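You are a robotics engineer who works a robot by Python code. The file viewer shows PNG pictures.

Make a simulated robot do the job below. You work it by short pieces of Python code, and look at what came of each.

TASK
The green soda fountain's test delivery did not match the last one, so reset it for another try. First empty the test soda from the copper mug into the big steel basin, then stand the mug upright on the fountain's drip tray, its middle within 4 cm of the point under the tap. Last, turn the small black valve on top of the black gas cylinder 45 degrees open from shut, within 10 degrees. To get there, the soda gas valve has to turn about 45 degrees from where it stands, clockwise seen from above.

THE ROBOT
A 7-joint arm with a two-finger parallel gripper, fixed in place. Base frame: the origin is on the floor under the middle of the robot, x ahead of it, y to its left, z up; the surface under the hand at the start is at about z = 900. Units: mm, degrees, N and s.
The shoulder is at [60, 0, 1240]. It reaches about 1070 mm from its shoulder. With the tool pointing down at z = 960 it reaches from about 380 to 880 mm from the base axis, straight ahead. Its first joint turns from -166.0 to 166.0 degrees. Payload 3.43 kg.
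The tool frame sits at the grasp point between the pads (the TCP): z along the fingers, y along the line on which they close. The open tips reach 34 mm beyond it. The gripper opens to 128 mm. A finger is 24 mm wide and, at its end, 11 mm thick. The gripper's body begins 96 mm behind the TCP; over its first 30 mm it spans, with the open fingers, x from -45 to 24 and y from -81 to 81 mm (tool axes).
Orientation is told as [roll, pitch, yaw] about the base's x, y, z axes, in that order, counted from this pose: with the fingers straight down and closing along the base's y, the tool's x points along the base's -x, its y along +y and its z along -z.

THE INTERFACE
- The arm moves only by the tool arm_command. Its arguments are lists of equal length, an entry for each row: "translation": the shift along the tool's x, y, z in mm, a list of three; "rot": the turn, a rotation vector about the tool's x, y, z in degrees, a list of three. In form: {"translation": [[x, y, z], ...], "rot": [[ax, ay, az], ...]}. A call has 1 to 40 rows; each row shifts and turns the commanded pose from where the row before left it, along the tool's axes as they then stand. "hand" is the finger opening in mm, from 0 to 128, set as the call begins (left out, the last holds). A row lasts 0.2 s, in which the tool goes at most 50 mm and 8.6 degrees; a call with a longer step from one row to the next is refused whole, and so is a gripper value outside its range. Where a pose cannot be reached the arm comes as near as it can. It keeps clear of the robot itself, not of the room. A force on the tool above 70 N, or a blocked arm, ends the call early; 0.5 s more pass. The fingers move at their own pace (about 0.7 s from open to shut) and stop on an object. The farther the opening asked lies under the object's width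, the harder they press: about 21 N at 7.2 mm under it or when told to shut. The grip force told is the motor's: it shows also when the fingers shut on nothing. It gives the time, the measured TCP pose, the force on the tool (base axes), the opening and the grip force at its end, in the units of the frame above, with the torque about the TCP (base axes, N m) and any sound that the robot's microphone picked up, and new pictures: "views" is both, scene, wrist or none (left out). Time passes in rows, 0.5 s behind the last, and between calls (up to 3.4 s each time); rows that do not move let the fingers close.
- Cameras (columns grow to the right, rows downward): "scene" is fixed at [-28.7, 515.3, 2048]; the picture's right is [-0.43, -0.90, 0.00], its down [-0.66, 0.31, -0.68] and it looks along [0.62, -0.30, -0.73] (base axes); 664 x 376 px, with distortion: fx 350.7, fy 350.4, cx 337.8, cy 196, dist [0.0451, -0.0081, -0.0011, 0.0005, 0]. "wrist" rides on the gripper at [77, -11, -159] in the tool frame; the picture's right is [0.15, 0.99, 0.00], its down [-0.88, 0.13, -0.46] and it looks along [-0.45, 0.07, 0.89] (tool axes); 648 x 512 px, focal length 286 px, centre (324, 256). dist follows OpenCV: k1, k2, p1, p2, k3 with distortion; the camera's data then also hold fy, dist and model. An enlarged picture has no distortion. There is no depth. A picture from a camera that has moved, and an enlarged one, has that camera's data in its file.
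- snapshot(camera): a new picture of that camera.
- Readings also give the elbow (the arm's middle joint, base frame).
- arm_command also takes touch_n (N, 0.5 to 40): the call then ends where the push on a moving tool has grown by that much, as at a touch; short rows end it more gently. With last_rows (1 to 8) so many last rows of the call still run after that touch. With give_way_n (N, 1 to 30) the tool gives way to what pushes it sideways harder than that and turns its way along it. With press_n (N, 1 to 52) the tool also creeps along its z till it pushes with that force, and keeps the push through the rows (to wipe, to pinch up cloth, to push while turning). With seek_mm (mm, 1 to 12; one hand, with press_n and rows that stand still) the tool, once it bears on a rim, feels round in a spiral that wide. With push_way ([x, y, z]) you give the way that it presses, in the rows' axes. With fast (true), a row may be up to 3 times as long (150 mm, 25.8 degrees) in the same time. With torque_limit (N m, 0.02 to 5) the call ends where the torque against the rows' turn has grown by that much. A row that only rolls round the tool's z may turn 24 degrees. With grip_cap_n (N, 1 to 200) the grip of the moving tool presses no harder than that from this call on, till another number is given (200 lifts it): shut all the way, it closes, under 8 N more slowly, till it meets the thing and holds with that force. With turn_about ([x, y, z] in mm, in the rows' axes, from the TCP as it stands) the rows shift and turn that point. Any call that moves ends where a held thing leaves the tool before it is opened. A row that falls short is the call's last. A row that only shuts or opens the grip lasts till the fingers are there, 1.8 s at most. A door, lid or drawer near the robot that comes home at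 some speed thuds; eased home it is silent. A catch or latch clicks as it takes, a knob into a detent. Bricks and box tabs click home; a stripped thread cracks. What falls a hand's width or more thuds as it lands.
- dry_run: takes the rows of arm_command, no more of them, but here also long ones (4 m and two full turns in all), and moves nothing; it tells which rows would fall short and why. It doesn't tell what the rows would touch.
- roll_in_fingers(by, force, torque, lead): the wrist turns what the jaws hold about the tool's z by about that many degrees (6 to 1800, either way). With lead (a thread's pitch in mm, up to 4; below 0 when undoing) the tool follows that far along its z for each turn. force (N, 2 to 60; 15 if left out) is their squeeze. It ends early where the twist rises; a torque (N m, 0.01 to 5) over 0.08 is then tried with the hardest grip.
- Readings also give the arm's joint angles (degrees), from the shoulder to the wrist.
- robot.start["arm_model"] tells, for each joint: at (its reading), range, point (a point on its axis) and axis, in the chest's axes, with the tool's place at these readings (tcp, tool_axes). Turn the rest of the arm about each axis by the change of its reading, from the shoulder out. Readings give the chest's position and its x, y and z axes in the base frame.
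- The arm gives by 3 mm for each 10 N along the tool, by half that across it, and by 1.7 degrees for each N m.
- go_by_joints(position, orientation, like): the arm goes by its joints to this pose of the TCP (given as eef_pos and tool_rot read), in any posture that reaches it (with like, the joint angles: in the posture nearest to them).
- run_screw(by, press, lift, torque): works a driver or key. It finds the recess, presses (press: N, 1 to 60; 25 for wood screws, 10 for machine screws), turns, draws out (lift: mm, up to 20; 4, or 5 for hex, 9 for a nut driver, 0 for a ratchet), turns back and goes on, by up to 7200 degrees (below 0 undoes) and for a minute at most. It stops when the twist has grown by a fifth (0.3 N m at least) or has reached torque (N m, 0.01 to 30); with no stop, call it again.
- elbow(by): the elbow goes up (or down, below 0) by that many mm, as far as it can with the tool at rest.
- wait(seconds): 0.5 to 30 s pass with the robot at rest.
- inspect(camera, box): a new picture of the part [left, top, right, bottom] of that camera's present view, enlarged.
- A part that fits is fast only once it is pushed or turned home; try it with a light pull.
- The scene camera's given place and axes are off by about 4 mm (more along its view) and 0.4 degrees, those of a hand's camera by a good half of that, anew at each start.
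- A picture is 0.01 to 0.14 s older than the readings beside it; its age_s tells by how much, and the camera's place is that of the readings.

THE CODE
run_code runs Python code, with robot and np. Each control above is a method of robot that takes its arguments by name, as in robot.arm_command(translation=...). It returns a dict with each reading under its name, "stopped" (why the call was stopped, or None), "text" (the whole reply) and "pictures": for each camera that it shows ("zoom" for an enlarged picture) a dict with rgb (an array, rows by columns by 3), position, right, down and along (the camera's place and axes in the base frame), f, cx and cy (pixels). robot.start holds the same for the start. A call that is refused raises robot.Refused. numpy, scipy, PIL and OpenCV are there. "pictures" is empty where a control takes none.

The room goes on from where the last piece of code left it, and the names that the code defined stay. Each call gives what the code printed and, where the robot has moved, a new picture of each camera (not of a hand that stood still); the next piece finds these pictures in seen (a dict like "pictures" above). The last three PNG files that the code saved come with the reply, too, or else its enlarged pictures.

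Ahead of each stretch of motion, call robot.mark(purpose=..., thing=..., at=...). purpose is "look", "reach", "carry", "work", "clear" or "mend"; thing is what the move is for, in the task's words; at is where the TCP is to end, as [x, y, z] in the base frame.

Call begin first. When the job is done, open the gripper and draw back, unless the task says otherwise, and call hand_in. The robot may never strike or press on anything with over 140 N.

Request:
begin()

```text
The code runs in /workdir/runs/start0.
t: 0.0
eef_pos: [649.1, -32.1, 1348.0]
tool_rot: [0.0, -0.1, 0.0]
force: [-0.7, 0.6, 0.5]
wrist_torque: [-0.01, -0.01, 0.04]
gripper_width: 128.2
grasp_force: 0.0
joint angles: [42.9, 112.7, -67.5, 77.8, 109.5, -115.2, 43.9]
elbow: [375.8, -241.1, 1420.9]
chest position: [59.5, 0.3, 1240.8]
chest axes: [[1.0, 0.0, 0.0001], [0.0, 1.0, 0.0], [-0.0001, 0.0, 1.0]]
at 0 s; pictures: scene, wrist
```

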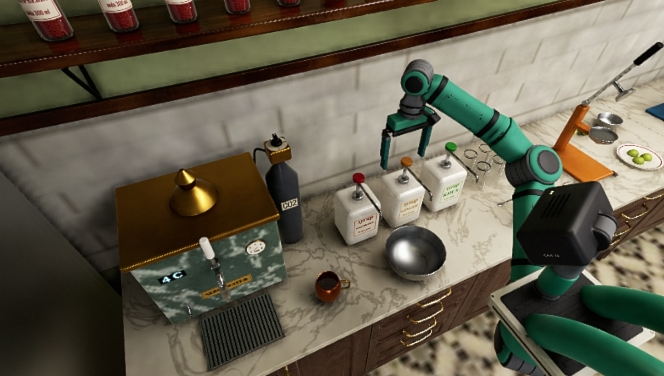

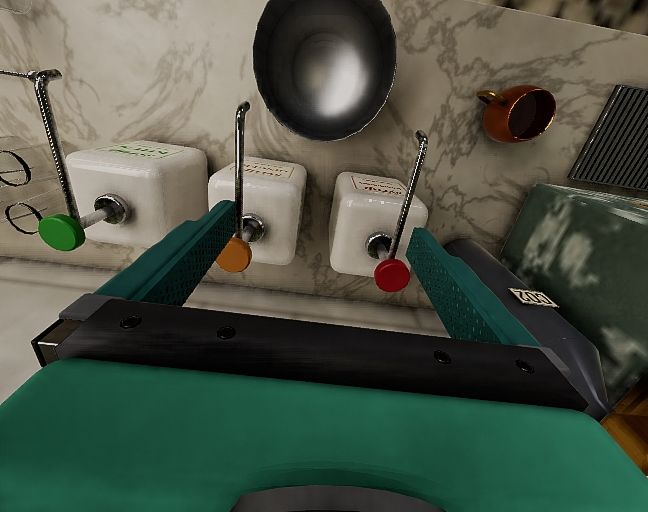

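```python
import numpy as np, cv2
from PIL import Image
print(robot.start.keys())
for k,v in robot.start.items():
    if k not in('pictures',): print(k, v)
for c,p in robot.start['pictures'].items():
    print(c,{k:(v if k!='rgb' else v.shape) for k,v in p.items()})
def save(p,name): Image.fromarray(p['rgb']).save(name)
Z={}
for n,box in dict(mug=[298,255,368,315],valve=[248,120,308,180],tap=[160,220,300,376]).items():
    r=robot.inspect(camera='scene',box=box)
    Z[n]=r['pictures']['zoom']
    save(Z[n],n+'.png')
    print({k:(v if k!='rgb' else v.shape) for k,v in Z[n].items()})
```

```text
dict_keys(['stopped', 'text', 't', 'eef_pos', 'tool_rot', 'force', 'wrist_torque', 'gripper_width', 'grasp_force', 'joint angles', 'elbow', 'chest position', 'chest axes', 'pictures', 'arm_model'])
stopped None
text t: 0.0
eef_pos: [649.1, -32.1, 1348.0]
tool_rot: [0.0, -0.1, 0.0]
force: [-0.7, 0.6, 0.5]
wrist_torque: [-0.01, -0.01, 0.04]
gripper_width: 128.2
grasp_force: 0.0
joint angles: [42.9, 112.7, -67.5, 77.8, 109.5, -115.2, 43.9]
elbow: [375.8, -241.1, 1420.9]
chest position: [59.5, 0.3, 1240.8]
chest axes: [[1.0, 0.0, 0.0001], [0.0, 1.0, 0.0], [-0.0001, 0.0, 1.0]]
t 0.0
eef_pos [649.1, -32.1, 1348.0]
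tool_rot [0.0, -0.1, 0.0]
force [-0.7, 0.6, 0.5]
wrist_torque [-0.01, -0.01, 0.04]
gripper_width 128.2
grasp_force 0.0
joint angles [42.9, 112.7, -67.5, 77.8, 109.5, -115.2, 43.9]
elbow [375.8, -241.1, 1420.9]
chest position [59.5, 0.3, 1240.8]
chest axes [[1.0, 0.0, 0.0001], [0.0, 1.0, 0.0], [-0.0001, 0.0, 1.0]]
arm_model {'at': [42.93, 112.69, -67.53, 77.82, 109.53, -115.16, 43.87], 'range': [[-164.0, 164.0], [-84.0, 124.0], [-147.0, 147.0], [2.0, 147.0], [-164.0, 164.0], [-115.0, 115.0], [-172.0, 172.0]], 'point': [[0.1, 0.1, 100.2], [0.1, 0.0, 0.2], [88.1, -81.9, 50.4], [314.8, -241.5, 182.1], [417.6, -195.7, 246.9], [588.5, -31.4, 358.5], [588.6, -31.4, 288.5]], 'axis': [[-0.0001, 0.0, -1.0], [-0.6811, -0.7322, 0.0001], [0.6756, -0.6283, 0.3857], [-0.5212, -0.037, 0.8526], [0.6523, 0.627, 0.4259], [0.693, -0.721, 0.0002], [0.0007, 0.0004, -1.0]], 'slides': [False, False, False, False, False, False, False], 'tcp': [588.7, -31.3, 107.5], 'tool_axes': [[-1.0, 0.0001, -0.0007], [0.0001, 1.0, 0.0004], [0.0007, 0.0004, -1.0]]}
scene {'position': array([ -28.7,  515.3, 2048. ]), 'right': array([-0.4316, -0.9021,  0.    ]), 'down': array([-0.6575,  0.3146, -0.6846]), 'along': array([ 0.6176, -0.2955, -0.7289]), 'f': 350.7, 'cx': 337.8, 'cy': 196.0, 'fy': 350.4, 'dist': array([ 0.0451, -0.0081, -0.0011,  0.0005,  0.    ]), 'model': 'radial', 'age_s': 0.105, 'rgb': (376, 664, 3)}
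wrist {'position': array([ 572.6,  -42.6, 1505.6]), 'right': array([-1.467e-01,  9.891e-01,  5.000e-04]), 'down': array([0.8794, 0.1302, 0.458 ]), 'along': array([ 0.4529,  0.0676, -0.8889]), 'f': 285.8, 'cx': 324.0, 'cy': 256.0, 'age_s': 0.092, 'rgb': (512, 648, 3)}
{'position': array([ -28.7,  515.3, 2048. ]), 'right': array([-0.4316, -0.9021,  0.    ]), 'down': array([-0.6575,  0.3146, -0.6846]), 'along': array([ 0.6176, -0.2955, -0.7289]), 'f': 2215.4, 'cx': 362.3, 'cy': -372.6, 'age_s': 0.105, 'rgb': (377, 664, 3)}
{'position': array([ -28.7,  515.3, 2048. ]), 'right': array([-0.4316, -0.9021,  0.    ]), 'down': array([-0.6575,  0.3146, -0.6846]), 'along': array([ 0.6176, -0.2955, -0.7289]), 'f': 2206.2, 'cx': 707.1, 'cy': 477.1, 'age_s': 0.105, 'rgb': (377, 664, 3)}
{'position': array([ -28.7,  515.3, 2048. ]), 'right': array([-0.4316, -0.9021,  0.    ]), 'down': array([-0.6575,  0.3146, -0.6846]), 'along': array([ 0.6176, -0.2955, -0.7289]), 'f': 855.0, 'cx': 592.2, 'cy': -58.4, 'age_s': 0.105, 'rgb': (377, 664, 3)}
at 0 s; pictures: mug.png, valve.png, tap.png
```

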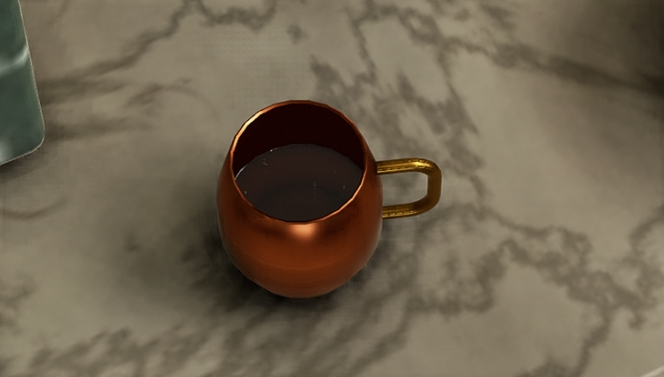

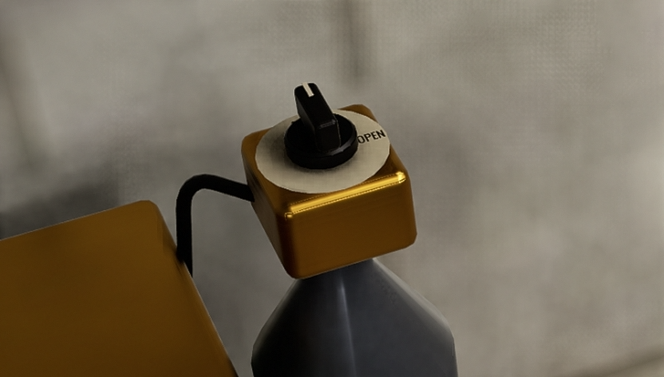

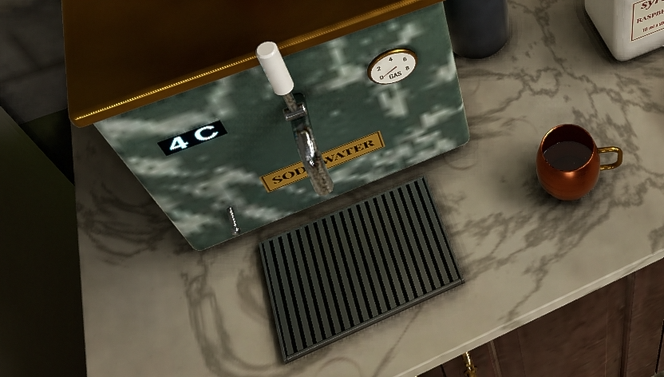

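```python
for n,cam,box in [('wmug','wrist',[460,60,580,160]),('basin','scene',[370,210,460,295]),('wbasin','wrist',[230,0,420,150])]:
    r=robot.inspect(camera=cam,box=box)
    Z[n]=r['pictures']['zoom']
    save(Z[n],n+'.png')
    print({k:(v if k!='rgb' else v.shape) for k,v in Z[n].items()})
```

```text
{'position': array([ 572.6,  -42.6, 1505.6]), 'right': array([-1.467e-01,  9.891e-01,  5.000e-04]), 'down': array([0.8794, 0.1302, 0.458 ]), 'along': array([ 0.4529,  0.0676, -0.8889]), 'f': 1463.1, 'cx': -679.5, 'cy': 1003.5, 'age_s': 0.092, 'rgb': (512, 648, 3)}
{'position': array([ -28.7,  515.3, 2048. ]), 'right': array([-0.4316, -0.9021,  0.    ]), 'down': array([-0.6575,  0.3146, -0.6846]), 'along': array([ 0.6176, -0.2955, -0.7289]), 'f': 1558.7, 'cx': -9.3, 'cy': -62.4, 'age_s': 0.105, 'rgb': (377, 664, 3)}
{'position': array([ 572.6,  -42.6, 1505.6]), 'right': array([-1.467e-01,  9.891e-01,  5.000e-04]), 'down': array([0.8794, 0.1302, 0.458 ]), 'along': array([ 0.4529,  0.0676, -0.8889]), 'f': 974.6, 'cx': 320.6, 'cy': 873.1, 'age_s': 0.092, 'rgb': (512, 648, 3)}
at 0 s; pictures: wmug.png, basin.png, wbasin.png
```

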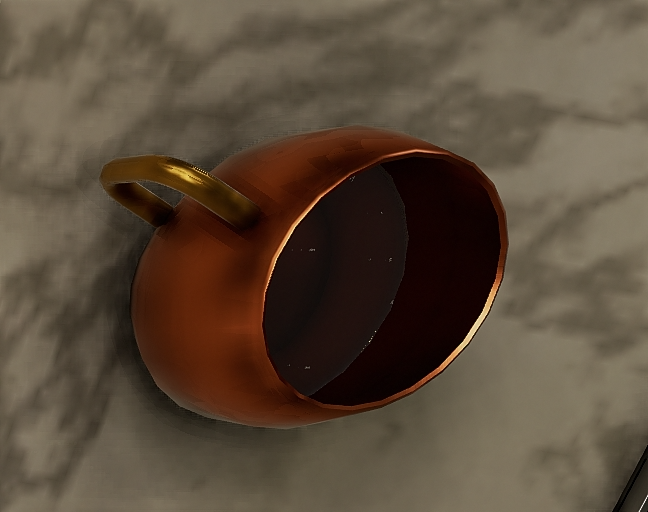

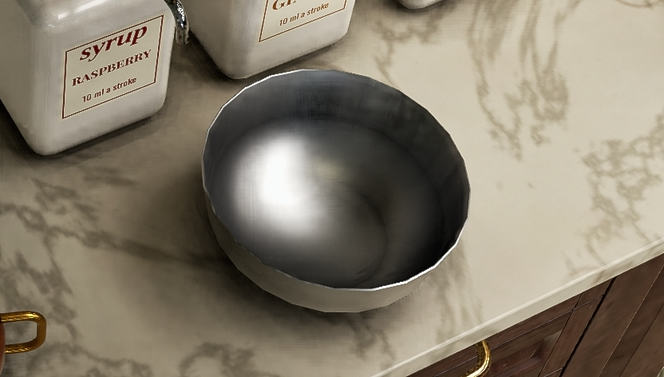

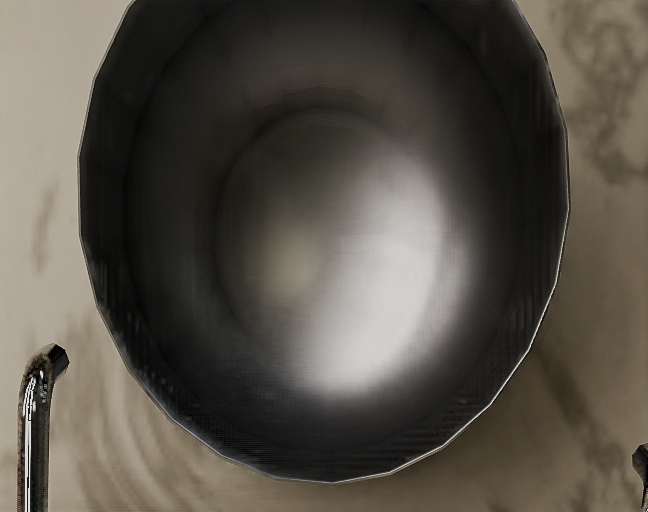

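```python
from scipy.optimize import least_squares
from scipy.spatial.transform import Rotation as Rot
def ray(p,u,v):
    if 'dist' in p and p['dist'] is not None:
        K=np.array([[p['f'],0,p['cx']],[0,p.get('fy',p['f']),p['cy']],[0,0,1.]])
        x,y=cv2.undistortPoints(np.array([[[u,v]]],float),K,np.array(p['dist']))[0,0]
    else:
        x=(u-p['cx'])/p['f']; y=(v-p['cy'])/p['f']
    d=x*p['right']+y*p['down']+p['along']
    return np.array(p['position'],float), d/np.linalg.norm(d)
def onz(p,u,v,z):
    o,d=ray(p,u,v); return o+d*(z-o[2])/d[2]
def onplane(p,u,v,n,c):
    o,d=ray(p,u,v); n=np.array(n,float); return o+d*(c-o@n)/(d@n)
def proj(p,X):
    X=np.atleast_2d(X)-p['position']
    c=np.stack([X@p['right'],X@p['down'],X@p['along']],1)
    if 'dist' in p and p['dist'] is not None:
        K=np.array([[p['f'],0,p['cx']],[0,p.get('fy',p['f']),p['cy']],[0,0,1.]])
        return cv2.projectPoints(c,np.zeros(3),np.zeros(3),K,np.array(p['dist']))[0][:,0]
    return np.stack([p['f']*c[:,0]/c[:,2]+p['cx'],p['f']*c[:,1]/c[:,2]+p['cy']],1)
def tri(*obs):
    A=np.zeros((3,3));b=np.zeros(3);L=[]
    for p,u,v in obs:
        o,d=ray(p,u,v);M=np.eye(3)-np.outer(d,d);A+=M;b+=M@o;L.append((o,M))
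    X=np.linalg.solve(A,b)
    return X.round(1),[round(float(np.linalg.norm(M@(X-o))),1) for o,M in L]
def fitcirc(sets,x0):
    def res(x):
        out=[]
        for p,pts in sets:
            for u,v in pts:
                P=onz(p,u,v,x[2]); out.append(np.hypot(P[0]-x[0],P[1]-x[1])-x[3])
        return out
    s=least_squares(res,x0); return s.x.round(1),np.round(s.fun,1)
mugS=[(230,165),(235,135),(258,110),(300,100),(335,108),(360,130),(368,165),(358,197),(330,217),(300,224),(268,217),(240,193)]
mugW=[(262,320),(270,265),(297,217),(350,172),(390,154),(425,150),(470,162),(497,188),(507,240),(500,285),(470,340),(415,388),(370,408),(330,409),(295,398),(272,370)]
print('mug',fitcirc([(Z['mug'],mugS),(Z['wmug'],mugW)],[550,230,990,38]))
basS=[(202,170),(208,130),(222,103),(245,86),(272,74),(305,68),(340,70),(380,82),(420,105),(450,135),(466,170),(470,200),(458,243),(436,268),(405,284),(365,290),(320,286),(270,266),(228,232),(210,202)]
basW=[(78,160),(93,80),(130,2),(80,235),(95,300),(130,370),(172,422),(220,458),(275,478),(333,484),(390,474),(443,447),(492,405),(530,350),(557,285),(570,210),(567,135),(549,60),(516,2)]
print('basin',fitcirc([(Z['basin'],basS),(Z['wbasin'],basW)],[550,-30,990,110]))
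print('handle top outer',tri((Z['mug'],432,166),(Z['wmug'],150,165)))
print('handle top root',tri((Z['mug'],378,167),(Z['wmug'],250,215)))
print('handle bot root',tri((Z['mug'],383,212),(Z['wmug'],163,215)))
S=robot.start['pictures']['scene'];W=robot.start['pictures']['wrist']
print('red',tri((S,358.5,177.5),(W,392,275)),'orange',tri((S,406.5,161.5),(W,234,255)),'green',tri((S,451,146.5),(W,61,232)))
for z in (900,915):
  print('tray',[onz(Z['tap'],u,v,z).round(0) for u,v in [(260,243),(423,177),(464,280),(286,361)]])
print('fountain base',[onz(Z['tap'],u,v,900).round(0) for u,v in [(195,251),(469,143)]])
```

```text
mug (array([531.2, 287.9, 992.9,  37.1]), array([-2.9, -2.5, -2. , -2. , -0.1,  1.9,  2.8,  4.4,  3. ,  2.1,  0.1,
       -2.1, -1.3, -1.3, -1.7, -2.8, -2.7, -2.6, -1.6, -0.3,  0.3,  1.4,
        2. ,  1.9,  2.3,  1.7,  1.7,  0.4]))
basin (array([511.3, -51.5, 989.2, 109.1]), array([-3.7, -3.5, -0.9, -1.7, -1.3, -0.7, -0.5, -0.8,  0.2,  1.7,  1.3,
        1.7,  2.7,  3.2,  2.4,  0.1, -1. , -2.4, -2.4, -3.3, -2.4, -2.8,
       -3.2, -1.6, -0.8, -0.4,  1. ,  2. ,  2. ,  2.6,  3.2,  2.8,  2.9,
        2.2,  1.8,  1. ,  0.2,  0. , -1.7]))
handle top outer (array([509. , 216.6, 965.5]), [0.8, 0.8])
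handle top root (array([517.4, 247.2, 976.4]), [2.7, 2.7])
handle bot root (array([516.6, 244.5, 926.4]), [3.0, 3.0])
red (array([ 741. ,   67.8, 1199.4]), [1.5, 1.5]) orange (array([ 740.1, -127.7, 1200.3]), [2.8, 2.8]) green (array([ 751.9, -342.2, 1182.6]), [1.9, 1.9])
tray [array([626., 712., 900.]), array([625., 477., 900.]), array([456., 474., 900.]), array([456., 711., 900.])]
tray [array([618., 709., 915.]), array([616., 478., 915.]), array([450., 475., 915.]), array([450., 709., 915.])]
fountain base [array([653., 794., 900.]), array([648., 397., 900.])]
at 0 s; pictures: none, as the robot has not moved
```

```python
for n,cam,box in [('tap2','scene',[185,230,255,310]),('wtray','wrist',[520,60,648,230]),('fount','scene',[100,120,330,376])]:
    r=robot.inspect(camera=cam,box=box)
    Z[n]=r['pictures']['zoom']
    save(Z[n],n+'.png')
```

```text
at 0 s; pictures: tap2.png, wtray.png, fount.png
```

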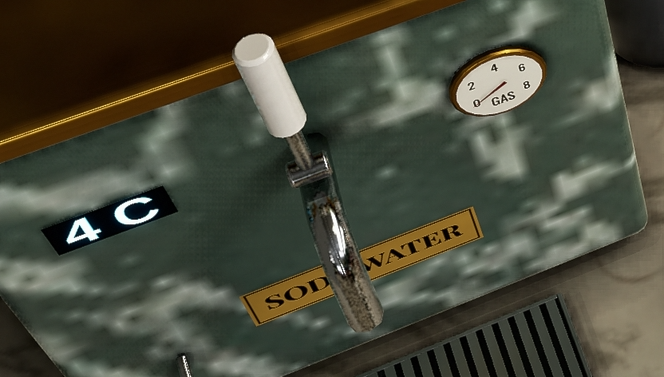

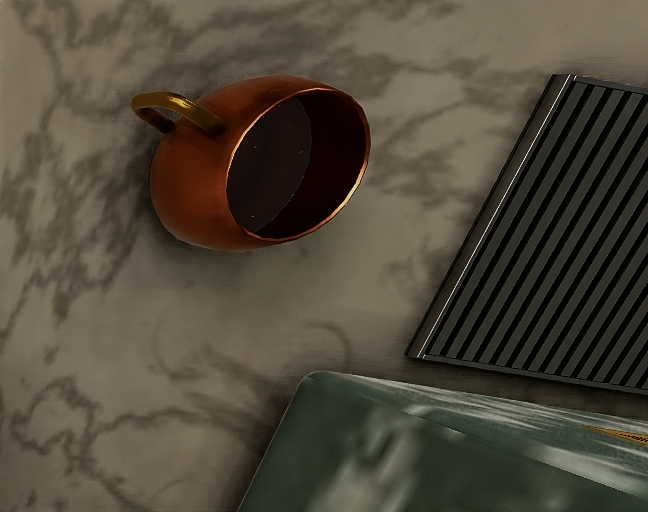

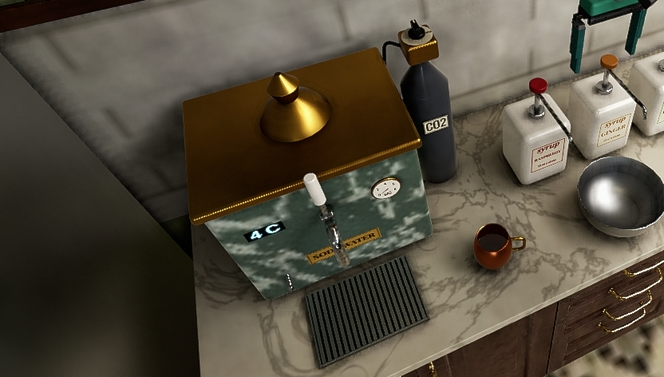

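```python
print('tray corners',tri((Z['tap'],423,177),(Z['wtray'],405,353)),tri((Z['tap'],464,280),(Z['wtray'],553,74)))
print('fountain base corner',tri((Z['tap'],469,143),(Z['wtray'],310,373)))
print('wall line',[onz(W,u,v,900).round(0) for u,v in [(0,258),(100,270),(300,294),(440,311)]])
print('front edge',[onz(W,u,v,900).round(0) for u,v in [(470,3),(560,20),(645,35)]], [onz(Z['basin'],u,v,900).round(0) for u,v in [(375,375),(660,250)]])
print('CO2 label',tri((S,290,204),(W,533,298)))
print('nozzles',tri((S,380.5,217),(W,421,133)),tri((S,430,198),(W,245,104)))
for n,cam,box in [('shelf','scene',[0,0,330,186]),('shelf2','scene',[200,0,530,186]),('wcyl','wrist',[430,200,648,470])]:
    r=robot.inspect(camera=cam,box=box)
    Z[n]=r['pictures']['zoom']
    save(Z[n],n+'.png')
```

```text
tray corners (array([623.5, 477.4, 901.8]), [0.0, 0.0]) (array([455.4, 475. , 903.6]), [1.1, 1.1])
fountain base corner (array([640.2, 401.2, 921.1]), [4.1, 4.1])
wall line [array([1000., -762.,  900.]), array([ 999., -533.,  900.]), array([998., -41., 900.]), array([998., 331., 900.])]
front edge [array([385., 172., 900.]), array([384., 329., 900.]), array([382., 483., 900.])] [array([378., -20., 900.]), array([ 370., -306.,  900.])]
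CO2 label (array([ 779.9,  314.1, 1141.7]), [2.7, 2.7])
nozzles (array([ 580.1,   68.5, 1157.1]), [0.5, 0.5]) (array([ 580. , -127.8, 1157.7]), [0.9, 0.9])
at 0 s; pictures: shelf.png, shelf2.png, wcyl.png
```

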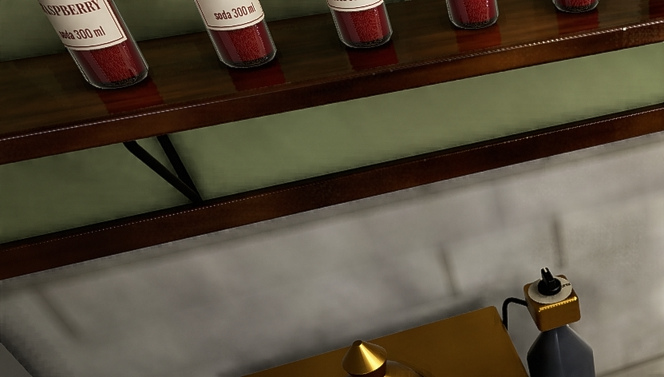

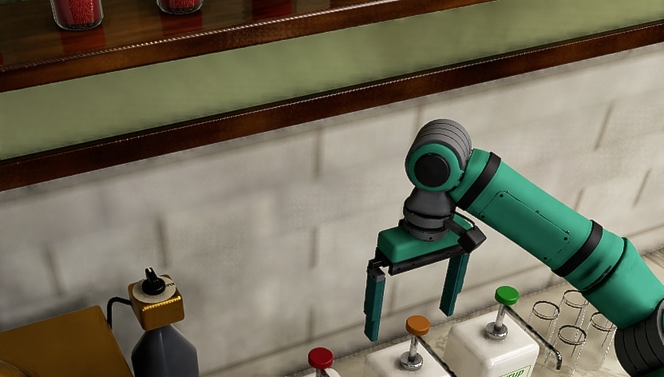

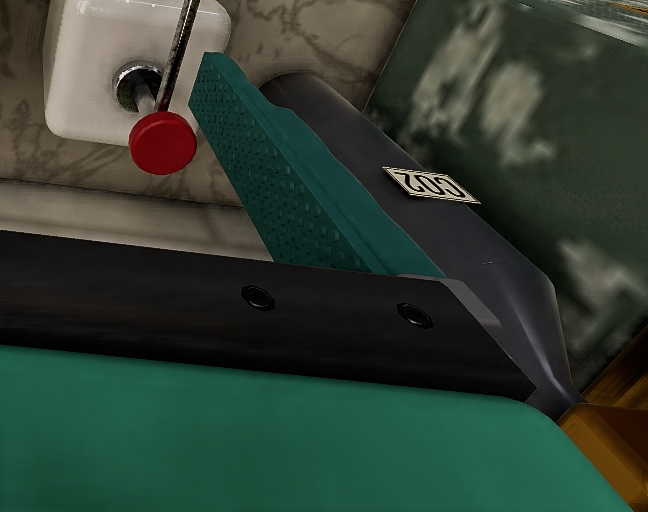

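```python
sh=Z['shelf']
print('rail bottom',[onplane(sh,u,v,[1,0,0],990).round(0) for u,v in [(0,279),(660,128)]])
print('rail top',[onplane(sh,u,v,[1,0,0],1000).round(0) for u,v in [(0,243),(660,103)]])
print('bracket foot',onplane(sh,197,200,[1,0,0],1000).round(0))
yb=onplane(sh,197,200,[1,0,0],1000)[1]
print('bracket',onplane(sh,130,145,[0,1,0],yb).round(0),onplane(sh,163,138,[0,1,0],yb).round(0))
for x in (740,780,820,860):
    print('shelf front bottom if x',x,onplane(sh,330,103,[1,0,0],x).round(0),'top',onplane(sh,330,76,[1,0,0],x).round(0))
print('shelf back',onplane(sh,60,45,[1,0,0],1000).round(0))
# valve
for y in (305,314,325):
    print('valve dial centre',onplane(Z['valve'],322,151,[0,1,0],y).round(0))
for x in (810,825,840):
    print('valve dial centre',onplane(Z['valve'],322,151,[1,0,0],x).round(0))
print('cyl base front',onz(Z['fount'],440,182,900).round(0), onz(Z['fount'],455,166,900).round(0))
print('lid corners', [onplane(Z['fount'],u,v,[1,0,0],640).round(0) for u,v in [(192,222),(421,145)]])
AM=robot.start['arm_model']; CH=np.array(robot.start['chest position'])
def fk(q,pts=False):
    R=np.eye(3);t=np.zeros(3);P=[]
    for i in range(7):
        a=np.array(AM['axis'][i]);a=a/np.linalg.norm(a);p=np.array(AM['point'][i])
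        P.append(R@p+t+CH)
        Ri=Rot.from_rotvec(a*np.radians(q[i]-AM['at'][i])).as_matrix()
        t=R@(p-Ri@p)+t;R=R@Ri
    T=R@np.array(AM['tcp'])+t+CH; M=R@np.array(AM['tool_axes']).T
    return (T,M,np.array(P)) if pts else (T,M)
print(fk(AM['at'],True))
print(fk([0]*7,True))
```

```text
rail bottom [array([ 990.,  967., 1491.]), array([ 990.,   55., 1495.])]
rail top [array([1000.,  945., 1532.]), array([1000.,   50., 1531.])]
bracket foot [1000.  723. 1533.]
bracket [ 846.  723. 1683.] [1000.  723. 1620.]
shelf front bottom if x 740 [ 740.  522. 1732.] top [ 740.  514. 1756.]
shelf front bottom if x 780 [ 780.  522. 1715.] top [ 780.  514. 1741.]
shelf front bottom if x 820 [ 820.  523. 1699.] top [ 820.  514. 1726.]
shelf front bottom if x 860 [ 860.  523. 1682.] top [ 860.  514. 1711.]
shelf back [1000.  770. 1738.]
valve dial centre [ 872.  305. 1333.]
valve dial centre [ 833.  314. 1363.]
valve dial centre [ 786.  325. 1401.]
valve dial centre [ 810.  319. 1382.]
valve dial centre [ 825.  316. 1370.]
valve dial centre [ 840.  312. 1358.]
cyl base front [790. 325. 900.] [823. 268. 900.]
lid corners [array([ 640.,  803., 1260.]), array([ 640.,  386., 1251.])]
(array([ 648.2,  -31. , 1348.3]), array([[-1.e+00,  1.e-04,  7.e-04],
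       [ 1.e-04,  1.e+00,  4.e-04],
       [-7.e-04,  4.e-04, -1.e+00]]), array([[ 5.9600e+01,  4.0000e-01,  1.3410e+03],
       [ 5.9600e+01,  3.0000e-01,  1.2410e+03],
       [ 1.4760e+02, -8.1600e+01,  1.2912e+03],
       [ 3.7430e+02, -2.4120e+02,  1.4229e+03],
       [ 4.7710e+02, -1.9540e+02,  1.4877e+03],
       [ 6.4800e+02, -3.1100e+01,  1.5993e+03],
       [ 6.4810e+02, -3.1100e+01,  1.5293e+03]]))
(array([ 59.56284118,   0.33134449, 170.09530139]), array([[-1.00000024e+00,  2.27282217e-05, -1.52723702e-04],
       [ 2.24280153e-05,  1.00000008e+00,  1.32436349e-04],
       [ 1.52686662e-04,  1.32362848e-04, -1.00000030e+00]]), array([[5.96000000e+01, 4.00000000e-01, 1.34100000e+03],
       [5.96654323e+01, 3.33592406e-01, 1.24099999e+03],
       [5.96044551e+01, 2.94037609e-01, 1.11072473e+03],
       [1.00195059e+02, 2.62640700e-01, 8.06484130e+02],
       [5.96324672e+01, 2.87917040e-01, 6.83118026e+02],
       [5.96105107e+01, 3.26033527e-01, 4.21095397e+02],
       [5.96171863e+01, 2.79775581e-01, 3.51095341e+02]]))
at 0 s; pictures: none, as the robot has not moved
```

```python
LO=np.array(AM['range'])[:,0];HI=np.array(AM['range'])[:,1]
def ori(h,p,roll=0):
    # heading h, pitch p below level, camera (tool +x) on top at roll 0; roll about tool z
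    h_,p_=np.radians([h,p])
    z=np.array([np.cos(h_)*np.cos(p_),np.sin(h_)*np.cos(p_),-np.sin(p_)])
    x=np.array([np.cos(h_)*np.sin(p_),np.sin(h_)*np.sin(p_),np.cos(p_)])
    return np.stack([x,np.cross(z,x),z],1)@Rot.from_euler('z',roll,degrees=True).as_matrix()
def ik(T,M,q0,w=0.02):
    def res(q):
        t,m=fk(q)
        return np.r_[t-T,Rot.from_matrix(M.T@m).as_rotvec()*300,w*(q-q0)]
    s=least_squares(res,np.clip(q0,LO+.1,HI-.1),bounds=(LO,HI))
    return s.x,np.linalg.norm(s.fun[:6])
def track(poses,q0,show=5):
    q=np.array(q0,float);out=[]
    for i,(T,M) in enumerate(poses):
        q,e=ik(T,M,q); out.append(q)
        if show and (i%show==0 or i==len(poses)-1): print(i,np.round(T),q.round(0),'err %.1f'%e,'elbow',fk(q,True)[2][3].round(0))
    return out
from scipy.spatial.transform import Slerp
def seg(a,b,n):
    sl=Slerp([0,1],Rot.from_matrix([a[1],b[1]]))
    return [(np.array(a[0])+(np.array(b[0])-np.array(a[0]))*s,sl(s).as_matrix()) for s in np.linspace(0,1,n+1)[1:]]
q0=np.array(AM['at']);P0=fk(q0)
rng=np.random.default_rng(0)
for name,T,M in [('grasp top',[531,288,945],ori(50,22)),('grasp under',[531,288,945],ori(50,30,180)),('place top',[540,594,955],ori(50,22)),('valve0',[828,315,1385],ori(0,18)),('valve45',[828,315,1385],ori(-45,18))]:
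    print(name)
    sols=[]
    for k in range(14):
        q,e=ik(np.array(T,float),M,rng.uniform(LO,HI) if k else q0)
        if e<2: sols.append(q)
    for q in sorted(sols,key=lambda q:np.abs(q-q0).sum())[:7]: print('  ',q.round(0),fk(q,True)[2][3].round(0))
```

```text
grasp top
   [  39.   87. -124.  134.  164.   48.   99.] [ 418. -244. 1194.]
   [  26.  102. -135.  134.  -26.  -56.  -56.] [ 459. -167. 1299.]
   [  29.   99. -133.  134.  -24.  -54.  -61.] [ 453. -186. 1280.]
   [ 102.  -84.  -58.  134.   -1. -103.   65.] [ 183.  414. 1174.]
   [  77.    9. -101.  134.   30.  -66.  166.] [112. -50. 811.]
   [  48.   70. -115.  134.   -2.  -45. -110.] [ 356. -275. 1078.]
   [  25.   -2.  -43.  134. -149.   72.  -25.] [ 86.  19. 806.]
grasp under
   [  52.   53. -102.  135.   23.  -57.   37.] [ 304. -244.  974.]
   [ 14.   4. -35. 135.  26. -82. -17.] [128.   7. 810.]
   [-125.  -20.   95.  135.   28.  -73.   -1.] [178. -98. 833.]
place top
   [ 76. -58. -91. 105.  -3. -56. 118.] [   8.  367. 1010.]
   [-77. 112. 147. 105.  -0. -54.  33.] [ 173.  402. 1370.]
   [-97.  89. 116. 105.  -2. -55.  75.] [  40.  436. 1214.]
   [-98.  87. 114. 105.  -2. -55.  77.] [  35.  435. 1203.]
   [-70.  23.  24. 105.  -2. -58. 172.] [145. 187. 856.]
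   [-70.  23.  24. 105.  -2. -58. 172.] [144. 187. 856.]
   [-101.   42.   72.  105.   -3.  -57.  140.] [ 42. 300. 924.]
valve0
   [  10.  101.  -73.   86.   31.  -86. -110.] [ 483.  -37. 1339.]
   [-18.  72. -19.  86. 164.  92.  25.] [ 459.  144. 1140.]
   [-48.  73.  26.  86. 135.  76.  -3.] [ 359.  305. 1151.]
   [-73. 105.  76.  86. 104.  36. -29.] [ 223.  387. 1360.]
   [   9.   99.  -70.   86. -152.   87.   67.] [ 488.  -31. 1321.]
   [   9.   98.  -68.   86. -153.   88.   66.] [ 489.  -28. 1314.]
   [-54.  77.  35.  86. -50. -70. 172.] [ 333.  333. 1172.]
valve45
   [ -23.  117. -122.   38.   59. -100.  -90.] [ 413.  188. 1415.]
   [ -29.  122. -147.   38.   80.  -93.  -87.] [ 389.  207. 1439.]
   [-24.  96. -53.  38. 164. 109.  67.] [ 439.  205. 1307.]
   [ -28.   92.  -37.   38.  -34. -106. -118.] [ 432.  224. 1287.]
   [-51.  93.  42.  38.  67.  81.  54.] [ 352.  321. 1292.]
   [-54.  95.  53.  38.  56.  77.  56.] [ 341.  328. 1306.]
   [-49. 122. 147.  38. 136. -74. -93.] [ 331.  279. 1439.]
at 0 s; pictures: none, as the robot has not moved
```

```python
from scipy.interpolate import CubicSpline, PchipInterpolator
M0=np.diag([-1.,1,-1])
def pose_of(r): return np.array(r['eef_pos'],float), Rot.from_euler('xyz',r['tool_rot'],degrees=True).as_matrix()@M0
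def rows_of(poses,start):
    T,M=start;tr=[];ro=[]
    for t,m in poses:
        tr.append((M.T@(np.array(t)-T)).round(3).tolist()); ro.append(np.degrees(Rot.from_matrix(M.T@m).as_rotvec()).round(4).tolist())
        T,M=np.array(t,float),m
    return dict(translation=tr,rot=ro)
def rowmax(R): return round(max(np.linalg.norm(R['translation'],axis=1)),1),round(max(np.linalg.norm(R['rot'],axis=1)),1),len(R['rot'])
def hpr(M):
    z=M[:,2];h=np.degrees(np.arctan2(z[1],z[0]));p=np.degrees(-np.arcsin(z[2]))
    D=ori(h,p).T@M
    return np.round([h,p,np.degrees(np.arctan2(D[1,0],D[0,0]))],2)
def ease(n,a=0.25,b=0.25):
    t=(np.arange(400)+.5)/400
    v=np.minimum(1,np.minimum(t/a if a else 1,(1-t)/b if b else 1)); v=np.sin(v*np.pi/2)
    s=np.r_[0,np.cumsum(v)];s/=s[-1]
    return np.interp(np.linspace(0,1,n+1)[1:],np.linspace(0,1,401),s)
def show(r): 
    print({k:r.get(k) for k in('t','stopped','eef_pos','force','wrist_torque','gripper_width','grasp_force','joint angles','elbow')},'hpr',hpr(pose_of(r)[1]))
CMD=pose_of(robot.start)
H,PIT=52,22
Mg=ori(H,PIT)
G=np.array([531,288,946.])
PRE=np.array([478,220,1125.])
sl=Slerp([0,1],Rot.from_matrix([CMD[1],Mg]))
print('turn',np.degrees(Rot.from_matrix(CMD[1].T@Mg).magnitude()))
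cs=CubicSpline([0,.5,1],[CMD[0],[540,115,1290],PRE],bc_type='natural')
path1=[(cs(s),sl(s).as_matrix()) for s in ease(22,.2,.2)]
R1=rows_of(path1,CMD);print(rowmax(R1))
qs=track(path1,q0,2)
for (T,M),q in list(zip(path1,qs))[::2]: print(np.round(T),hpr(M),'wrist',fk(q,True)[2][5].round(0),'tips',(T+M@[0,75,34]).round(0),(T+M@[0,-75,34]).round(0))
print(robot.dry_run(**R1)['text'])
path2=seg(path1[-1],(G,Mg),6)
qs2=track(path2,qs[-1],2)
```

```text
turn 137.4048135667651
(np.float64(22.8), np.float64(7.3), 22)
0 [ 647.  -29. 1347.] [  43.  113.  -67.   78.  110. -115.   45.] err 0.0 elbow [ 374. -242. 1422.]
2 [ 630.   -8. 1343.] [  44.  111.  -66.   80.  115. -113.   56.] err 0.0 elbow [ 372. -250. 1414.]
4 [ 606.   24. 1335.] [  46.  109.  -65.   86.  122. -107.   73.] err 0.0 elbow [ 366. -266. 1401.]
6 [ 582.   56. 1325.] [ 50. 107. -64.  93. 127. -98.  88.] err 0.0 elbow [ 354. -288. 1384.]
8 [ 560.   87. 1310.] [ 53. 104. -63. 101. 129. -87. 103.] err 0.0 elbow [ 338. -312. 1364.]
10 [ 540.  115. 1290.] [ 57. 101. -64. 111. 129. -74. 118.] err 0.0 elbow [ 319. -336. 1343.]
12 [ 523.  140. 1263.] [ 61.  99. -67. 121. 124. -59. 133.] err 0.0 elbow [ 296. -356. 1325.]
14 [ 509.  164. 1230.] [ 65.  99. -73. 131. 114. -43. 151.] err 0.0 elbow [ 274. -371. 1323.]
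16 [ 497.  185. 1193.] [ 68. 124. -93. 140. 106.  -3. 172.] err 1.1 elbow [ 234. -319. 1482.]
18 [ 486.  205. 1155.] [  60.  124. -104.  147.  164.   21.  120.] err 7.2 elbow [ 276. -297. 1476.]
20 [ 479.  218. 1129.] [  53.  122. -111.  147.  164.   31.  125.] err 27.7 elbow [ 318. -276. 1458.]
21 [ 478.  220. 1125.] [  52.  121. -112.  147.  164.   32.  126.] err 30.4 elbow [ 324. -274. 1454.]
[ 647.  -29. 1347.] [108.51  89.26 -70.46] wrist [ 648.  -32. 1598.] tips [ 648.   46. 1314.] [ 645. -104. 1313.]
[ 630.   -8. 1343.] [110.95  83.65 -60.51] wrist [ 640.  -34. 1593.] tips [ 640.   70. 1316.] [ 618.  -78. 1302.]
[ 606.   24. 1335.] [105.69  75.2  -54.32] wrist [ 623.  -37. 1578.] tips [ 630.  101. 1318.] [ 577.  -36. 1287.]
[ 582.   56. 1325.] [ 99.81  66.65 -48.17] wrist [ 599.  -42. 1555.] tips [ 620.  129. 1316.] [ 539.   11. 1272.]
[ 560.   87. 1310.] [ 93.68  58.36 -41.91] wrist [ 568.  -45. 1524.] tips [ 612.  151. 1308.] [ 506.   59. 1255.]
[ 540.  115. 1290.] [ 87.26  50.44 -35.42] wrist [ 532.  -45. 1483.] tips [ 604.  167. 1291.] [ 478.  106. 1236.]
[ 523.  140. 1263.] [ 80.52  43.   -28.63] wrist [ 493.  -41. 1434.] tips [ 596.  178. 1266.] [ 458.  152. 1213.]
[ 509.  164. 1230.] [ 73.39  36.18 -21.46] wrist [ 451.  -30. 1378.] tips [ 588.  186. 1232.] [ 445.  194. 1188.]
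[ 497.  185. 1193.] [ 65.84  30.12 -13.88] wrist [ 409.  -14. 1319.] tips [ 579.  191. 1192.] [ 439.  234. 1160.]
[ 486.  205. 1155.] [58.09 25.11 -6.1 ] wrist [ 373.    9. 1258.] tips [ 567.  195. 1147.] [ 437.  268. 1133.]
[ 479.  218. 1129.] [52.75 22.34 -0.75] wrist [ 372.   29. 1226.] tips [ 558.  198. 1117.] [ 438.  288. 1115.]
would fall short: row 17, 18, 19, 20, 21, 22 (row 17: the arm would meet the robot's body; short by 6.0 mm and 2.0 degrees; no clear posture reaches the last pose from here; it does with the tool turned by [3.0, 4.0, 14.0] degrees about the base axes)
0 [ 487.  231. 1095.] [  47.  117. -117.  147.  164.   39.  122.] err 18.8 elbow [ 357. -264. 1420.]
2 [ 504.  254. 1036.] [  40.  108. -124.  145.  162.   48.  116.] err 0.0 elbow [ 404. -242. 1354.]
4 [522. 277. 976.] [  35.  100. -128.  138.  158.   49.  115.] err 0.0 elbow [ 433. -221. 1290.]
5 [531. 288. 946.] [  33.   96. -130.  134.  156.   49.  114.] err 0.0 elbow [ 442. -210. 1260.]
at 0 s; pictures: scene, wrist
```

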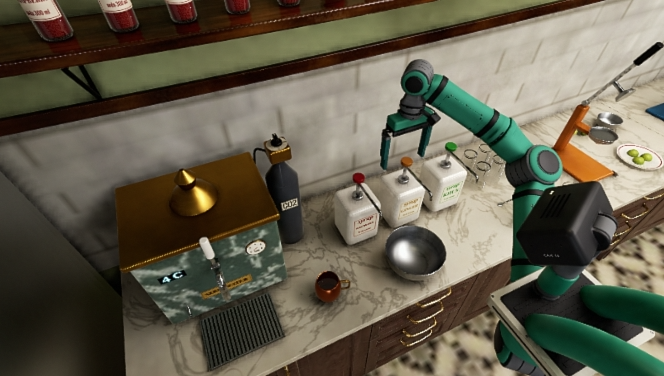

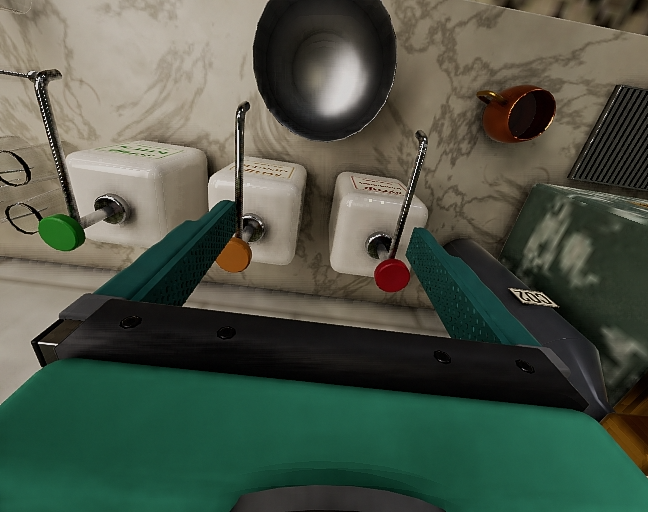

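```python
SH=np.array([59.6,0.3,1241])
def desc(q):
    T,M,P=fk(q,True)
    return f"q {np.round(q)} tcp {T.round(0)} hpr {hpr(M).round(0)} wrist {P[5].round(0)} d {np.linalg.norm(P[5]-SH):.0f} elbow {P[3].round(0)} tips {(T+M@[0,75,34]).round(0)} {(T+M@[0,-75,34]).round(0)}"
qg,e=ik(G,ori(58,24),np.array([26,102,-135,134,-26,-56,-56.]));print(desc(qg),e)
qp,e=ik(np.array([522,275,1075.]),ori(62,32),qg);print(desc(qp),e)
for s in np.linspace(0,1,11): print(desc(q0+(qp-q0)*s))
print('pour')
for h in (60,70,80,90):
    q,e=ik(np.array([470,-35,1070.]),ori(h,24),qp);print(desc(q),round(e,1))
```

```text
q [  29.  104. -135.  132.  -31.  -43.  -53.] tcp [531. 288. 946.] hpr [58. 24. -0.] wrist [ 409.   94. 1048.] d 410 elbow [ 449. -181. 1319.] tips [611. 275. 932.] [484. 354. 932.] 0.0027444770525221008
q [  37.  124. -119.  138.  -12.  -24.  -55.] tcp [ 522.  275. 1075.] hpr [62. 32.  0.] wrist [ 422.   87. 1208.] d 374 elbow [ 376. -197. 1468.] tips [ 602.  265. 1057.] [ 469.  336. 1057.] 0.010431826709466827
q [  43.  113.  -68.   78.  110. -115.   44.] tcp [ 648.  -31. 1348.] hpr [  30.   90. -150.] wrist [ 648.  -31. 1599.] d 690 elbow [ 374. -241. 1423.] tips [ 648.   44. 1314.] [ 648. -106. 1314.]
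q [  42.  114.  -73.   84.   97. -106.   34.] tcp [ 695.  -26. 1322.] hpr [-35.  75. 135.] wrist [ 641.   12. 1564.] d 665 elbow [ 376. -236. 1428.] tips [ 691.   42. 1275.] [ 714. -104. 1303.]
q [ 42. 115. -78.  90.  85. -97.  24.] tcp [ 738.  -18. 1307.] hpr [-31.  60. 124.] wrist [ 631.   48. 1524.] d 639 elbow [ 377. -230. 1432.] tips [ 729.   37. 1246.] [ 777.  -91. 1308.]
q [ 41. 116. -83.  96.  73. -88.  14.] tcp [7.74e+02 1.00e+00 1.30e+03] hpr [-26.  46. 112.] wrist [ 617.   77. 1480.] d 611 elbow [ 378. -225. 1437.] tips [ 763.   37. 1227.] [ 828.  -57. 1324.]
q [ 41. 117. -88. 102.  61. -79.   4.] tcp [ 797.   33. 1295.] hpr [-18.  34.  98.] wrist [ 599.   98. 1435.] d 581 elbow [ 378. -221. 1441.] tips [ 788.   47. 1214.] [ 860.    2. 1338.]
q [ 40. 118. -93. 108.  49. -70.  -5.] tcp [ 804.   80. 1285.] hpr [-8. 24. 81.] wrist [ 578.  112. 1389.] d 550 elbow [ 379. -216. 1445.] tips [ 802.   68. 1204.] [ 866.   82. 1339.]
q [ 40. 119. -98. 114.  36. -60. -15.] tcp [ 790.  135. 1265.] hpr [ 4. 19. 64.] wrist [ 553.  118. 1345.] d 518 elbow [ 379. -212. 1450.] tips [ 803.  102. 1190.] [ 841.  171. 1318.]
q [  39.  121. -103.  120.   24.  -51.  -25.] tcp [ 753.  190. 1231.] hpr [17. 17. 46.] wrist [ 524.  118. 1304.] d 484 elbow [ 379. -208. 1454.] tips [ 785.  145. 1169.] [ 784.  255. 1272.]
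q [  39.  122. -109.  126.   12.  -42.  -35.] tcp [ 694.  237. 1184.] hpr [32. 19. 28.] wrist [ 493.  112. 1266.] d 448 elbow [ 378. -204. 1459.] tips [ 747.  192. 1139.] [ 697.  317. 1207.]
q [  38.  123. -114.  132.   -0.  -33.  -45.] tcp [ 616.  267. 1130.] hpr [47. 25. 13.] wrist [ 459.  102. 1234.] d 412 elbow [ 377. -200. 1463.] tips [ 685.  235. 1101.] [ 588.  345. 1131.]
q [  37.  124. -119.  138.  -12.  -24.  -55.] tcp [ 522.  275. 1075.] hpr [62. 32.  0.] wrist [ 422.   87. 1208.] d 374 elbow [ 376. -197. 1468.] tips [ 602.  265. 1057.] [ 469.  336. 1057.]
pour
q [  83.  124. -128.  136. -127.  -29.   26.] tcp [ 470.  -35. 1070.] hpr [60. 24. -0.] wrist [ 355. -234. 1172.] d 383 elbow [ 137. -367. 1463.] tips [ 550.  -46. 1056.] [ 421.   29. 1056.] 0.1
q [  79.  124. -129.  130. -142.  -38.   38.] tcp [ 470.  -35. 1070.] hpr [70. 24. -0.] wrist [ 392. -250. 1172.] d 422 elbow [ 161. -362. 1463.] tips [ 551.  -31. 1056.] [ 410.   20. 1056.] 0.0
q [  88.  101. -108.  124.  -14.   42.  -96.] tcp [ 470.  -35. 1070.] hpr [80. 24.  0.] wrist [ 430. -261. 1172.] d 459 elbow [ 109. -427. 1312.] tips [ 549.  -17. 1056.] [ 402.    9. 1056.] 0.0
q [  84.  102. -109.  118.  -12.   53. -100.] tcp [ 470.  -35. 1070.] hpr [90. 24.  0.] wrist [ 470. -264. 1172.] d 493 elbow [ 146. -421. 1316.] tips [ 545.   -4. 1056.] [ 395.   -4. 1056.] 0.0
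at 0 s; pictures: none, as the robot has not moved
```

```python
np.set_printoptions(suppress=True,linewidth=200)
def dseg(P,a,b):
    a=np.array(a,float);b=np.array(b,float);t=np.clip((P-a)@(b-a)/max((b-a)@(b-a),1e-9),0,1)
    return np.linalg.norm(P-a-t[:,None]*(b-a),axis=1)
def dbox(P,lo,hi): return np.linalg.norm(np.maximum(0,np.maximum(np.array(lo)-P,P-np.array(hi))),axis=1)
BAS=np.array([511,-52,989.]);BR=110
def dbasin(P):
    r=np.hypot(P[:,0]-BAS[0],P[:,1]-BAS[1]);z=P[:,2]
    return np.min([np.hypot(r-a,z-b) for a,b in[(110,989),(106,965),(97,945),(80,922),(50,903)]],axis=0)
OBS={'counter':lambda P:dbox(P,[375,-2000,0],[1000,820,900]),'basin':dbasin,
 'fountain':lambda P:dbox(P,[632,384,900],[960,805,1262]),'finial':lambda P:dseg(P,[795,594,1260],[795,594,1380])-50,
 'tap':lambda P:np.minimum(dseg(P,[650,594,1190],[540,594,1150]),np.minimum(dseg(P,[540,594,1150],[540,594,1090]),dseg(P,[600,594,1190],[600,594,1340])))-15,
 'cyl':lambda P:dseg(P,[828,315,900],[828,315,1240])-55,'shelf':lambda P:dbox(P,[780,-2000,1690],[1000,2000,1740])}
for n,y in(('red',68),('orange',-128),('green',-342)):
    OBS[n]=lambda P,y=y:np.minimum(np.minimum(dseg(P,[741,y,1175],[580,y,1155])-12,dseg(P,[741,y,1090],[741,y,1190])-25),dbox(P,[680,y-68,900],[815,y+68,1100]))
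def spheres(q,w=128):
    T,M,P=fk(q,True);L=[]
    for s in(-1,1):
        for z in(26,0,-30,-60,-90): L.append((T+M@[0,s*(w/2+7),z],14,'finger'))
    for y in(-62,-30,0,30,62):
        for x in (-27,6): L.append((T+M@[x,y,-113],24,'body'))
    for y in(-45,0,45): L.append((T+M@[-5,y,-150],42,'body2'))
    L.append((T+M@[77,-11,-165],32,'cam'));L.append((T+M@[0,0,-195],45,'flange'));L.append((P[5],62,'wrist'))
    for s in(.25,.5,.75): L.append((P[5]+(P[3]-P[5])*s,55,'fore'))
    L.append((P[3],72,'elbow'))
    return L
def clear(q,w=128,n=2):
    L=spheres(q,w);C=np.array([l[0] for l in L]);r=np.array([l[1] for l in L]);o=[]
    for k,f in OBS.items():
        d=f(C)-r;i=d.argmin();o.append((int(d[i]),k,L[i][2]))
    return sorted(o)[:n]
def report(poses,q,every=3,w=128):
    qs=track(poses,q,0)
    for i,q in enumerate(qs):
        if i%every==0 or i==len(qs)-1:
            T,M,P=fk(q,True);print(i,q.round(0),'tcp',T.round(0),'e%.0f'%np.linalg.norm(T-poses[i][0]),'d%.0f'%np.linalg.norm(P[5]-SH),'elb',P[3].round(0),clear(q,w))
    return qs
def curve(keys,n,a=.2,b=.2,ks=None):
    keys=np.array(keys,float)
    f=PchipInterpolator(np.linspace(0,1,len(keys)) if ks is None else ks,keys)
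    u=np.linspace(0,1,300);K=f(u);Ms=Rot.from_matrix([ori(*k[3:]) for k in K])
    dl=np.hypot(np.linalg.norm(np.diff(K[:,:3],axis=0),axis=1)/50,np.degrees((Ms[:-1].inv()*Ms[1:]).magnitude())/8.6)
    L=np.r_[0,np.cumsum(dl)]
    return [(k[:3],ori(*k[3:])) for k in f(np.interp(ease(n,a,b)*L[-1],L,u))]
keys=[[649.1,-32.1,1348,0,90,180],[615,75,1325,0,68,135],[590,180,1270,12,48,85],[555,240,1180,32,36,35],[520,268,1075,56,32,0]]
path1=curve(keys,36,.12,.15)
R1=rows_of(path1,CMD);print(rowmax(R1))
qs=report(path1,q0)
Mg=ori(56,24)
path2=seg(path1[-1],(G,Mg),4)
qs2=report(path2,qs[-1],1)
print(robot.dry_run(**rows_of(path1+path2,CMD))['text'])
```

```text
(np.float64(16.2), np.float64(7.3), 36)
0 [  43.  113.  -67.   78.  109. -115.   43.] tcp [ 648.  -29. 1348.] e0 d687 elb [ 374. -242. 1422.] [(100, 'shelf', 'wrist'), (123, 'orange', 'finger')]
3 [  44.  111.  -64.   88.  106. -110.   36.] tcp [ 636.    5. 1343.] e0 d646 elb [ 371. -251. 1415.] [(127, 'red', 'finger'), (128, 'orange', 'finger')]
6 [  44.  110.  -62.  100.  100. -105.   27.] tcp [ 622.   50. 1332.] e0 d592 elb [ 373. -253. 1407.] [(118, 'red', 'finger'), (151, 'orange', 'finger')]
9 [  43.  109.  -61.  109.   94. -101.   16.] tcp [ 610.   93. 1319.] e0 d545 elb [ 381. -247. 1403.] [(108, 'red', 'finger'), (192, 'orange', 'finger')]
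12 [ 41. 109. -63. 116.  87. -96.   3.] tcp [ 602.  132. 1302.] e0 d504 elb [ 389. -240. 1397.] [(98, 'red', 'finger'), (196, 'cyl', 'finger')]
15 [ 40. 108. -65. 123.  80. -91. -11.] tcp [ 595.  166. 1281.] e0 d467 elb [ 396. -235. 1389.] [(90, 'red', 'finger'), (156, 'cyl', 'finger')]
18 [ 40. 107. -68. 128.  73. -86. -26.] tcp [ 585.  192. 1258.] e0 d432 elb [ 399. -236. 1382.] [(82, 'red', 'finger'), (139, 'cyl', 'finger')]
21 [ 41. 106. -73. 134.  66. -79. -41.] tcp [ 574.  214. 1230.] e0 d399 elb [ 399. -240. 1374.] [(80, 'red', 'finger'), (102, 'fountain', 'finger')]
24 [ 42. 106. -78. 138.  57. -71. -56.] tcp [ 562.  232. 1199.] e0 d371 elb [ 396. -248. 1365.] [(78, 'red', 'finger'), (82, 'fountain', 'finger')]
27 [ 43. 105. -85. 141.  48. -62. -72.] tcp [ 549.  246. 1163.] e0 d352 elb [ 392. -258. 1356.] [(75, 'red', 'finger'), (93, 'fountain', 'finger')]
30 [ 45. 104. -94. 142.  38. -50. -87.] tcp [ 535.  259. 1122.] e0 d345 elb [ 388. -268. 1344.] [(71, 'red', 'body'), (121, 'fountain', 'finger')]
33 [  45.  103. -101.  141.   29.  -39.  -99.] tcp [ 523.  267. 1084.] e0 d352 elb [ 386. -274. 1334.] [(64, 'red', 'body2'), (130, 'basin', 'body')]
35 [  45.  103. -103.  141.   27.  -36. -102.] tcp [ 520.  268. 1075.] e0 d355 elb [ 386. -275. 1333.] [(62, 'red', 'body2'), (124, 'basin', 'body')]
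0 [  45.   96. -107.  140.   20.  -38. -103.] tcp [ 523.  273. 1043.] e0 d361 elb [ 393. -279. 1278.] [(70, 'red', 'body2'), (99, 'basin', 'body')]
1 [  45.   90. -110.  138.   13.  -39. -104.] tcp [ 526.  278. 1011.] e0 d372 elb [ 393. -281. 1226.] [(79, 'basin', 'body2'), (84, 'counter', 'finger')]
2 [  46.   84. -113.  136.    7.  -38. -106.] tcp [528. 283. 978.] e0 d387 elb [ 387. -281. 1176.] [(52, 'counter', 'finger'), (59, 'basin', 'body2')]
3 [  47.   77. -116.  133.    1.  -37. -107.] tcp [531. 288. 946.] e0 d406 elb [ 375. -280. 1130.] [(21, 'counter', 'finger'), (26, 'basin', 'fore')]
every row is in reach
at 0 s; pictures: scene, wrist
```

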